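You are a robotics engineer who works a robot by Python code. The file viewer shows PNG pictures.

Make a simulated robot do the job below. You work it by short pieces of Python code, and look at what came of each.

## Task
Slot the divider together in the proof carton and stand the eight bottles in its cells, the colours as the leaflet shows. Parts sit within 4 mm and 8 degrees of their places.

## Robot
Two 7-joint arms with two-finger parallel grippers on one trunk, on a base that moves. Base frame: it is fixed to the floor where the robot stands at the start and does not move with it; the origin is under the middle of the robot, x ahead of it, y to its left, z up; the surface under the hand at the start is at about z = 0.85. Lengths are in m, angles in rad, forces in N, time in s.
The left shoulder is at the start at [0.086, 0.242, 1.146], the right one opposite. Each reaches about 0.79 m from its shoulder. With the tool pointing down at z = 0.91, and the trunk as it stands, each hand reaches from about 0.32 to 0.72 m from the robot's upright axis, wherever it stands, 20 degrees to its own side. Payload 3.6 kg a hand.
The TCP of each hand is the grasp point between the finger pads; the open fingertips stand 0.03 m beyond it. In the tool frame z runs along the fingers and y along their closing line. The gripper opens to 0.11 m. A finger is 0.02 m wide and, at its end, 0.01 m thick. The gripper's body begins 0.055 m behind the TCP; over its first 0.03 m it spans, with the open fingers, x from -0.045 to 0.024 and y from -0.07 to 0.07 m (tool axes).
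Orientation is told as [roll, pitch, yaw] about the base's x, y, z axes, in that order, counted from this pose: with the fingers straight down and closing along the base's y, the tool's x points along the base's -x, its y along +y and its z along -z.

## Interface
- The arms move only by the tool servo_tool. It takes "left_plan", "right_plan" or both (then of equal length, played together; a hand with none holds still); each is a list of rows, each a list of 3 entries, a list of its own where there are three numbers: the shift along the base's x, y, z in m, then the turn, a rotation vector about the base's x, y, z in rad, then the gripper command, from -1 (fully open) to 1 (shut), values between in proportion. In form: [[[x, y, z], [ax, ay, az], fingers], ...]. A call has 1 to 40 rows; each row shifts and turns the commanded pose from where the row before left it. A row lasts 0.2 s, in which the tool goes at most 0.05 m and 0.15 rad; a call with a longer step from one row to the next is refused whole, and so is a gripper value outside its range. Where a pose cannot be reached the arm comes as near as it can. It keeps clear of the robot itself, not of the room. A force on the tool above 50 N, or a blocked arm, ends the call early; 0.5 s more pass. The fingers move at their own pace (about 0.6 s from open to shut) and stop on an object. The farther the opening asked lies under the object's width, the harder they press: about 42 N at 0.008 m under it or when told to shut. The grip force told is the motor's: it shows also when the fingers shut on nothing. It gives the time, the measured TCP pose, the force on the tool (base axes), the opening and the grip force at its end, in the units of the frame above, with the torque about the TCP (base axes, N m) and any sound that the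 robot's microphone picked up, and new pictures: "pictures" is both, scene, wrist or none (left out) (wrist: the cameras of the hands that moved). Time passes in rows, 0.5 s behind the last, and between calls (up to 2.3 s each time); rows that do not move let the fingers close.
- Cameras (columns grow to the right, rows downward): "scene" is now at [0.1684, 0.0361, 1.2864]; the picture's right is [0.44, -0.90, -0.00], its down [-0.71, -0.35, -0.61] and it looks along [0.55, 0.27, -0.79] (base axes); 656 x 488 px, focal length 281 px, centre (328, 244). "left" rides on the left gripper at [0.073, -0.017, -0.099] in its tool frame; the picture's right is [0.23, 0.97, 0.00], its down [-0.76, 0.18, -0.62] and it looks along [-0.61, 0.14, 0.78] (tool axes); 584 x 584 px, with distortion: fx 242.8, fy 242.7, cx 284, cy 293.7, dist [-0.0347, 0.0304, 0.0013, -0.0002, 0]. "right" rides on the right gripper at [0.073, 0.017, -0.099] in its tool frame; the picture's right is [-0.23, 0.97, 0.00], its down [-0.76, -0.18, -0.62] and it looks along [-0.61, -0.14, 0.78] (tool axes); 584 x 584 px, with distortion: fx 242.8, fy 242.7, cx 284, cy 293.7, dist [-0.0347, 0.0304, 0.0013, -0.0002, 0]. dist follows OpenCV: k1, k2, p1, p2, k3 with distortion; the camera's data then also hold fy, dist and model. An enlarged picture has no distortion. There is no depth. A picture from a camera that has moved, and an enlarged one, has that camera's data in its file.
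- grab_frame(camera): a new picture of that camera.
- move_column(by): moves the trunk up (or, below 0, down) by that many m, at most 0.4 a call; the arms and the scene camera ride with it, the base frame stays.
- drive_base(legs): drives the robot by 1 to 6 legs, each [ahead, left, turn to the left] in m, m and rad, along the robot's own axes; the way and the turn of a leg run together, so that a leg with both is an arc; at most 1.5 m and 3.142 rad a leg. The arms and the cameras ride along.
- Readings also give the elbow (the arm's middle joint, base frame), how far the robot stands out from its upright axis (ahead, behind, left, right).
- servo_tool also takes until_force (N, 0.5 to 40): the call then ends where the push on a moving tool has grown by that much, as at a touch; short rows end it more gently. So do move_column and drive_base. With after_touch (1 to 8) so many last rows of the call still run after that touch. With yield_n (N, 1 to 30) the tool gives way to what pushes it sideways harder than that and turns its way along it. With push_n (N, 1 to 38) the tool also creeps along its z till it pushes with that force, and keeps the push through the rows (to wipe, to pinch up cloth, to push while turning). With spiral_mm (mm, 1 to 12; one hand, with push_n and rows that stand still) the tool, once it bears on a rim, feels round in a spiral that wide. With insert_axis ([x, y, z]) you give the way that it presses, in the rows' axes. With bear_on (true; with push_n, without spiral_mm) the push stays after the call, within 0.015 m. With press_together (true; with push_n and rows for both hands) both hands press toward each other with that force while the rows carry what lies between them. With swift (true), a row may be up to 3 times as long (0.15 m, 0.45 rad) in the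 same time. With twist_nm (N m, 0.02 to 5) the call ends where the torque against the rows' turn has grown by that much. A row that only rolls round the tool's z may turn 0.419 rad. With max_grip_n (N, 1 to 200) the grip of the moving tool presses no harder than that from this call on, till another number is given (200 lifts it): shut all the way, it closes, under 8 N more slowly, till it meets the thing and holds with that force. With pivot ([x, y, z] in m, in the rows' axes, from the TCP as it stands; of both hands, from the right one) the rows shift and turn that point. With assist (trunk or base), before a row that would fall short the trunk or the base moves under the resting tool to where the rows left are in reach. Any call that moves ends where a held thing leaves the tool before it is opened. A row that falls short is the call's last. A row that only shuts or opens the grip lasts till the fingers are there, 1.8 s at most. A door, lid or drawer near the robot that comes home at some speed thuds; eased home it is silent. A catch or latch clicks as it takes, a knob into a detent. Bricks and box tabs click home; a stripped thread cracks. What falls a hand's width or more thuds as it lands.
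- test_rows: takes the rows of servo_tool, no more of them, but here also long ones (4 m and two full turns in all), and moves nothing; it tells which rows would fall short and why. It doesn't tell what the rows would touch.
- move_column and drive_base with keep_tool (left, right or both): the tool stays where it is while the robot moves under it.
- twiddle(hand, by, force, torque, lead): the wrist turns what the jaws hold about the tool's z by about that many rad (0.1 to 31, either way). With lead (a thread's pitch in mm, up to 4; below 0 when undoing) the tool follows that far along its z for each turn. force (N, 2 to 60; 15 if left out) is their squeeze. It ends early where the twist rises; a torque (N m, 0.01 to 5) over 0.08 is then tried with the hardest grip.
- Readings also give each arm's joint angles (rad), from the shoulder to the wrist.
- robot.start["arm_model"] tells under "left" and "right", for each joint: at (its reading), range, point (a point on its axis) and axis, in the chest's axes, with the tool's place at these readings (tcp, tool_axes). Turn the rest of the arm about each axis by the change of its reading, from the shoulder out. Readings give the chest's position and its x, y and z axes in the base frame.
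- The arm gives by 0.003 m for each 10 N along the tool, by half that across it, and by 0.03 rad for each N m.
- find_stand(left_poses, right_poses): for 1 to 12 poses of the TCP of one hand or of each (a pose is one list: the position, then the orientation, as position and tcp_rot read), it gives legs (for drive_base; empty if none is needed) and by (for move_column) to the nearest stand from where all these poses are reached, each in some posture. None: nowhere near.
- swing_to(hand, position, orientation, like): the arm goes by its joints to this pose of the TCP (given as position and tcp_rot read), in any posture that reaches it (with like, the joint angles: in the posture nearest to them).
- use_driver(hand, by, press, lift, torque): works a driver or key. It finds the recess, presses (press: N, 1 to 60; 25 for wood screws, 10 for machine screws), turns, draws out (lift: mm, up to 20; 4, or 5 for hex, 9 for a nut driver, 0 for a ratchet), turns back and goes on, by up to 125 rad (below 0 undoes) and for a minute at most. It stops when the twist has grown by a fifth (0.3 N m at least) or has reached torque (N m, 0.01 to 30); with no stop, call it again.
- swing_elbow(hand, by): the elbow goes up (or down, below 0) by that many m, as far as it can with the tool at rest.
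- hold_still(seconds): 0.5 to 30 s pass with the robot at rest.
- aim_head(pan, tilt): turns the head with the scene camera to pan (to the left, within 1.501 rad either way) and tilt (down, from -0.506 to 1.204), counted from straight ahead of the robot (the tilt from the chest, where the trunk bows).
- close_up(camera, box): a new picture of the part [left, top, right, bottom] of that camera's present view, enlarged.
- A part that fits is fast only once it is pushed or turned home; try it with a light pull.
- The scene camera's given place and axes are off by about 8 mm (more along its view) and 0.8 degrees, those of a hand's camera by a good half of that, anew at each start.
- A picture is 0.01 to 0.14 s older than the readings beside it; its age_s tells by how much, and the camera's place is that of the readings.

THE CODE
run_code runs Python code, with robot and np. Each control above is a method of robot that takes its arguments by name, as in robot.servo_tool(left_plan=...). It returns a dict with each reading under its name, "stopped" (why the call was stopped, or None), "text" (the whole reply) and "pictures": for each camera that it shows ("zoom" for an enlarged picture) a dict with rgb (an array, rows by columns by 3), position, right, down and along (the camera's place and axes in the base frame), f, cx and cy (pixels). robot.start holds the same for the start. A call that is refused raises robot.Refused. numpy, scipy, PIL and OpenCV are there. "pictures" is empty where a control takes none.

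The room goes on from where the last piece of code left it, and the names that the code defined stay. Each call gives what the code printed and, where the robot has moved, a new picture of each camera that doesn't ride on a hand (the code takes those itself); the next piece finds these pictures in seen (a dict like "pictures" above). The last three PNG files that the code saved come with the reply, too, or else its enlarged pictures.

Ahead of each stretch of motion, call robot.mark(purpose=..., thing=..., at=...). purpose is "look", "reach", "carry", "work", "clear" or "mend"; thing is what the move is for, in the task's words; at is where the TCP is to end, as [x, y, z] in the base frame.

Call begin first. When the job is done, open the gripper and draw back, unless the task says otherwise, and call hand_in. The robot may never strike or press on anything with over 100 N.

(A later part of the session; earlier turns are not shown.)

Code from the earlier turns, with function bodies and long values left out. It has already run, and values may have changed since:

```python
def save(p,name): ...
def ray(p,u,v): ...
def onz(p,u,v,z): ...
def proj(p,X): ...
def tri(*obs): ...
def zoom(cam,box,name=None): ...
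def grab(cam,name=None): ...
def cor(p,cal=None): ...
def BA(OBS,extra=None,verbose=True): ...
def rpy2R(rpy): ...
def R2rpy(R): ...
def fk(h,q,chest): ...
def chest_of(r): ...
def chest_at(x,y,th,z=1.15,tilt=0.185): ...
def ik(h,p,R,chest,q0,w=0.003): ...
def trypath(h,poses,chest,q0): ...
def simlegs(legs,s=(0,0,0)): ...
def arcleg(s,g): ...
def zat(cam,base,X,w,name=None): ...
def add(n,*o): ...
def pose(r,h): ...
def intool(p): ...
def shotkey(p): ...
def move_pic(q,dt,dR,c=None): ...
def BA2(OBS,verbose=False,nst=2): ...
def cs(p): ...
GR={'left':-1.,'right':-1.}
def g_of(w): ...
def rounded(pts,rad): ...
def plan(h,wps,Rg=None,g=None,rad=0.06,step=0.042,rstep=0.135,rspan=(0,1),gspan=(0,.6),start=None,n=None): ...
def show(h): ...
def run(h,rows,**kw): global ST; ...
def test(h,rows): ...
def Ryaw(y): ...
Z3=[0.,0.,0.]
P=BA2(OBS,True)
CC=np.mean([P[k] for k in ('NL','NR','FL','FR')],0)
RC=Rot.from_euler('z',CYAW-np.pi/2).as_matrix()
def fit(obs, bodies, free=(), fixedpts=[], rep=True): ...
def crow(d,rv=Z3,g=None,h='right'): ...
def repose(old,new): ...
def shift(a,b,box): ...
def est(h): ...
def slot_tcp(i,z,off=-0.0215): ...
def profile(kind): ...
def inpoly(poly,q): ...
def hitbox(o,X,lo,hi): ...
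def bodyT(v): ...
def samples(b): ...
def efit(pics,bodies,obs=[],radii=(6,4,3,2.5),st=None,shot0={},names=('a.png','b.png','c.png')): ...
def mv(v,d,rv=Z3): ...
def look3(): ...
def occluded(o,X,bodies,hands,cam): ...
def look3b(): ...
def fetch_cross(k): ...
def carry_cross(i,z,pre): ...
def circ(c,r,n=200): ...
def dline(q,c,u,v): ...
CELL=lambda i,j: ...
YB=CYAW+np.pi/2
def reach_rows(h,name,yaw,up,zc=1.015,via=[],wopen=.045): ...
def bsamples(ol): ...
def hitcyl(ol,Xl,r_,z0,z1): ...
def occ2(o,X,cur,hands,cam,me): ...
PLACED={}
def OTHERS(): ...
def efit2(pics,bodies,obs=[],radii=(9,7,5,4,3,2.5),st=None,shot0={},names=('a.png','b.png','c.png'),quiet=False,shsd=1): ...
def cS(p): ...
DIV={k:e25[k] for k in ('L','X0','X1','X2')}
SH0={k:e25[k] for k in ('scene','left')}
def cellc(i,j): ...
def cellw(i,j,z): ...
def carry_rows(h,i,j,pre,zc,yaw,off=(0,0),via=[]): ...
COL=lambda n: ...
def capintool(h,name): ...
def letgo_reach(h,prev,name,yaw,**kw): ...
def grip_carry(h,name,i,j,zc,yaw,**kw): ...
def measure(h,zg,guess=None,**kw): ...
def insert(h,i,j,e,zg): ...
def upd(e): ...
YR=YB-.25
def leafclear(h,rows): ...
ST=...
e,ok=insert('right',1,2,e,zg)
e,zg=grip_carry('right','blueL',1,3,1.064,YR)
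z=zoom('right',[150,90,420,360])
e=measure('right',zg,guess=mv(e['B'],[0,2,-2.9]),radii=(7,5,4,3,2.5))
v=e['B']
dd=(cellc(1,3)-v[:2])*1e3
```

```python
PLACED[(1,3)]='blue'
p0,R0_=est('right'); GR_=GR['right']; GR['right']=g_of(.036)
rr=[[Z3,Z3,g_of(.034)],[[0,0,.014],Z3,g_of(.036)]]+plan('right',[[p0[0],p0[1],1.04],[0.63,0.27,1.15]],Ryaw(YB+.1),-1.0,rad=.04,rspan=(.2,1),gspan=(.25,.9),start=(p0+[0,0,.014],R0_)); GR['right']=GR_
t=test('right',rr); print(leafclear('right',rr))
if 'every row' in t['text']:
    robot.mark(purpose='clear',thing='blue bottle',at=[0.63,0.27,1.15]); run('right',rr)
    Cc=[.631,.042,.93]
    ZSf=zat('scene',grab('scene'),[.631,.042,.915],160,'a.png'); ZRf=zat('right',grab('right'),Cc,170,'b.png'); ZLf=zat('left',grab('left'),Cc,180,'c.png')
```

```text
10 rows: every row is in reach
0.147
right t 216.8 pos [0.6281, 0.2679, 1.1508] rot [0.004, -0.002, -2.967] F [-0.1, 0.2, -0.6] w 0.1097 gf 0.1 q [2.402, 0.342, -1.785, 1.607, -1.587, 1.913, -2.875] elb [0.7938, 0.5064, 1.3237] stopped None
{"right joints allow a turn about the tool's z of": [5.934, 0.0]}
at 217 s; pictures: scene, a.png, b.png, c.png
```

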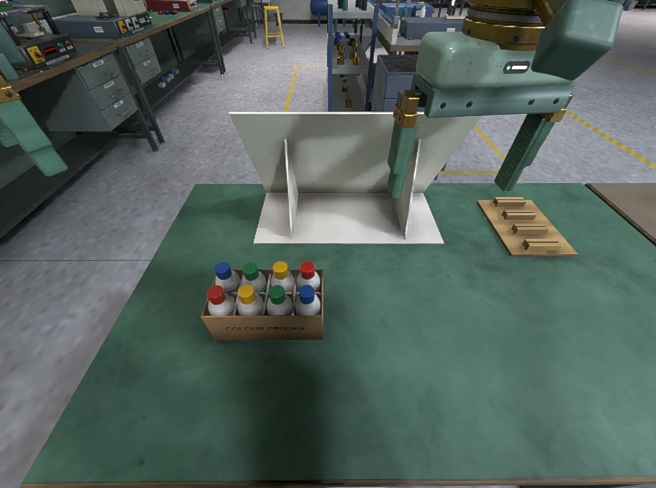

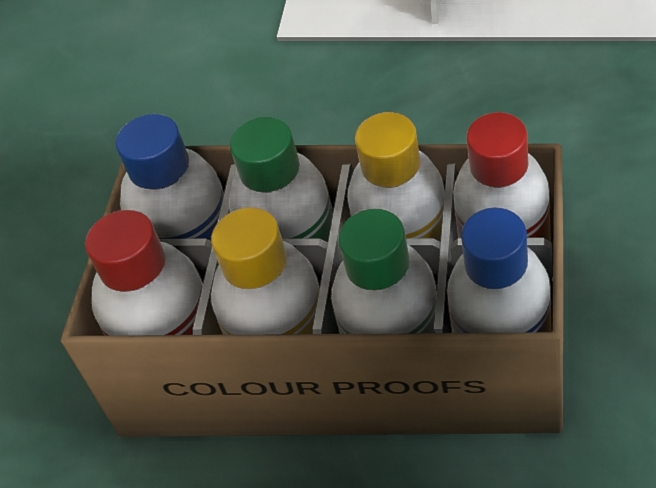

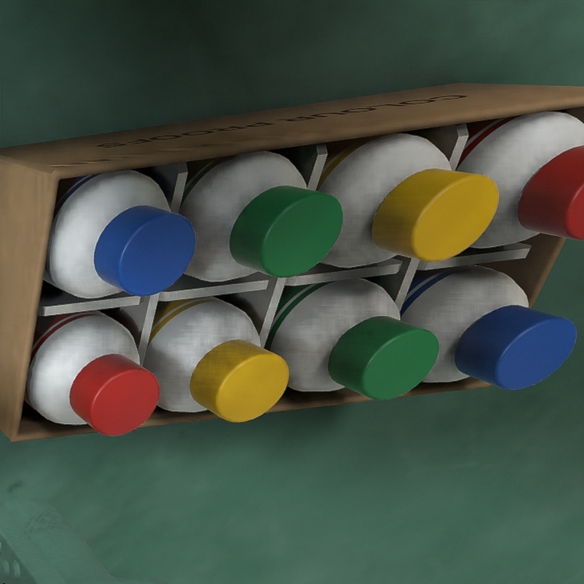

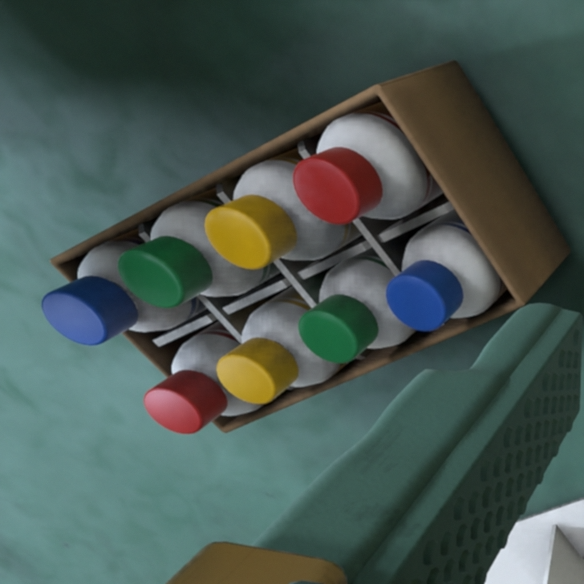

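```python
oc=[(ZSf,'C','A,-B,0',61,342),(ZSf,'C','A,B,0',563,338),(ZSf,'C','-A,B,0',561,143),(ZSf,'C','A,B,-Hc',563,432),(ZSf,'C','A,-B,-Hc',117,436),
(ZLf,'C','A,B,0',50,262),(ZLf,'C','-A,B,0',225,433),(ZLf,'C','A,-B,0',380,85),(ZLf,'C','A,-B,-Hc',456,60),(ZLf,'C','-A,-B,-Hc',572,253),(ZLf,'C','-A,-B,0',521,306)]
ff=fit(oc,{})
caps={(-1,0):((147,136),(416,302)),(-1,1):((261,139),(324,336)),(-1,2):((386,134),(242,379)),(-1,3):((497,134),(171,410)),(1,0):((120,235),(325,193)),(1,1):((245,233),(236,238)),(1,2):((372,234),(150,279)),(1,3):((495,233),(73,319))}
for (i,j),(a,b) in caps.items():
    X,err=tri((cs(ZSf),*a),(cs(ZLf),*b)); print((i,j),PLACED[(i,j)],np.round((RC.T@(X-CC)-[i*.02204,(j-1.5)*.04408,0])*1e3,1),err)
S=grab('scene'); print('leaflet',proj(cs(S),np.array([P['TR'],P['TL'],P['stR'],P['stL']])).round(1),'rack',proj(cs(S),np.array([P['rk1'],P['rk2']])).round(1))
```

```text
resid left C -A,-B,0 [ 4.2 -1. ]
 shot scene [-1.2 -1.4 -0.3  0.6  0.9  5.5]
 shot left [ 0.1 -2.   0.8  0.2 -0.5  7.9]
(-1, 0) blue [ 0.  -1.  33.2] [0.0005, 0.0005]
(-1, 1) green [ 2.8 -1.3 34.4] [0.0003, 0.0003]
(-1, 2) yellow [ 0.8  1.4 34.5] [0.0003, 0.0003]
(-1, 3) red [ 1.  -0.9 33.8] [0.0004, 0.0004]
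(1, 0) red [ 1.1  1.3 33.8] [0.0, 0.0]
(1, 1) yellow [ 1.   0.7 33.8] [0.0002, 0.0002]
(1, 2) green [ 1.7  1.1 33.5] [0.0003, 0.0003]
(1, 3) blue [ 1.6  0.2 33.5] [0.0001, 0.0001]
leaflet [[230.8 113.1]
 [485.6 114.2]
 [254.9 243.3]
 [445.4 244.4]] rack [[532.8 201.5]
 [478.9 202. ]]
at 217 s; pictures: none, as the robot has not moved
```

Request:
hand_in()

```text
Handed in.
```

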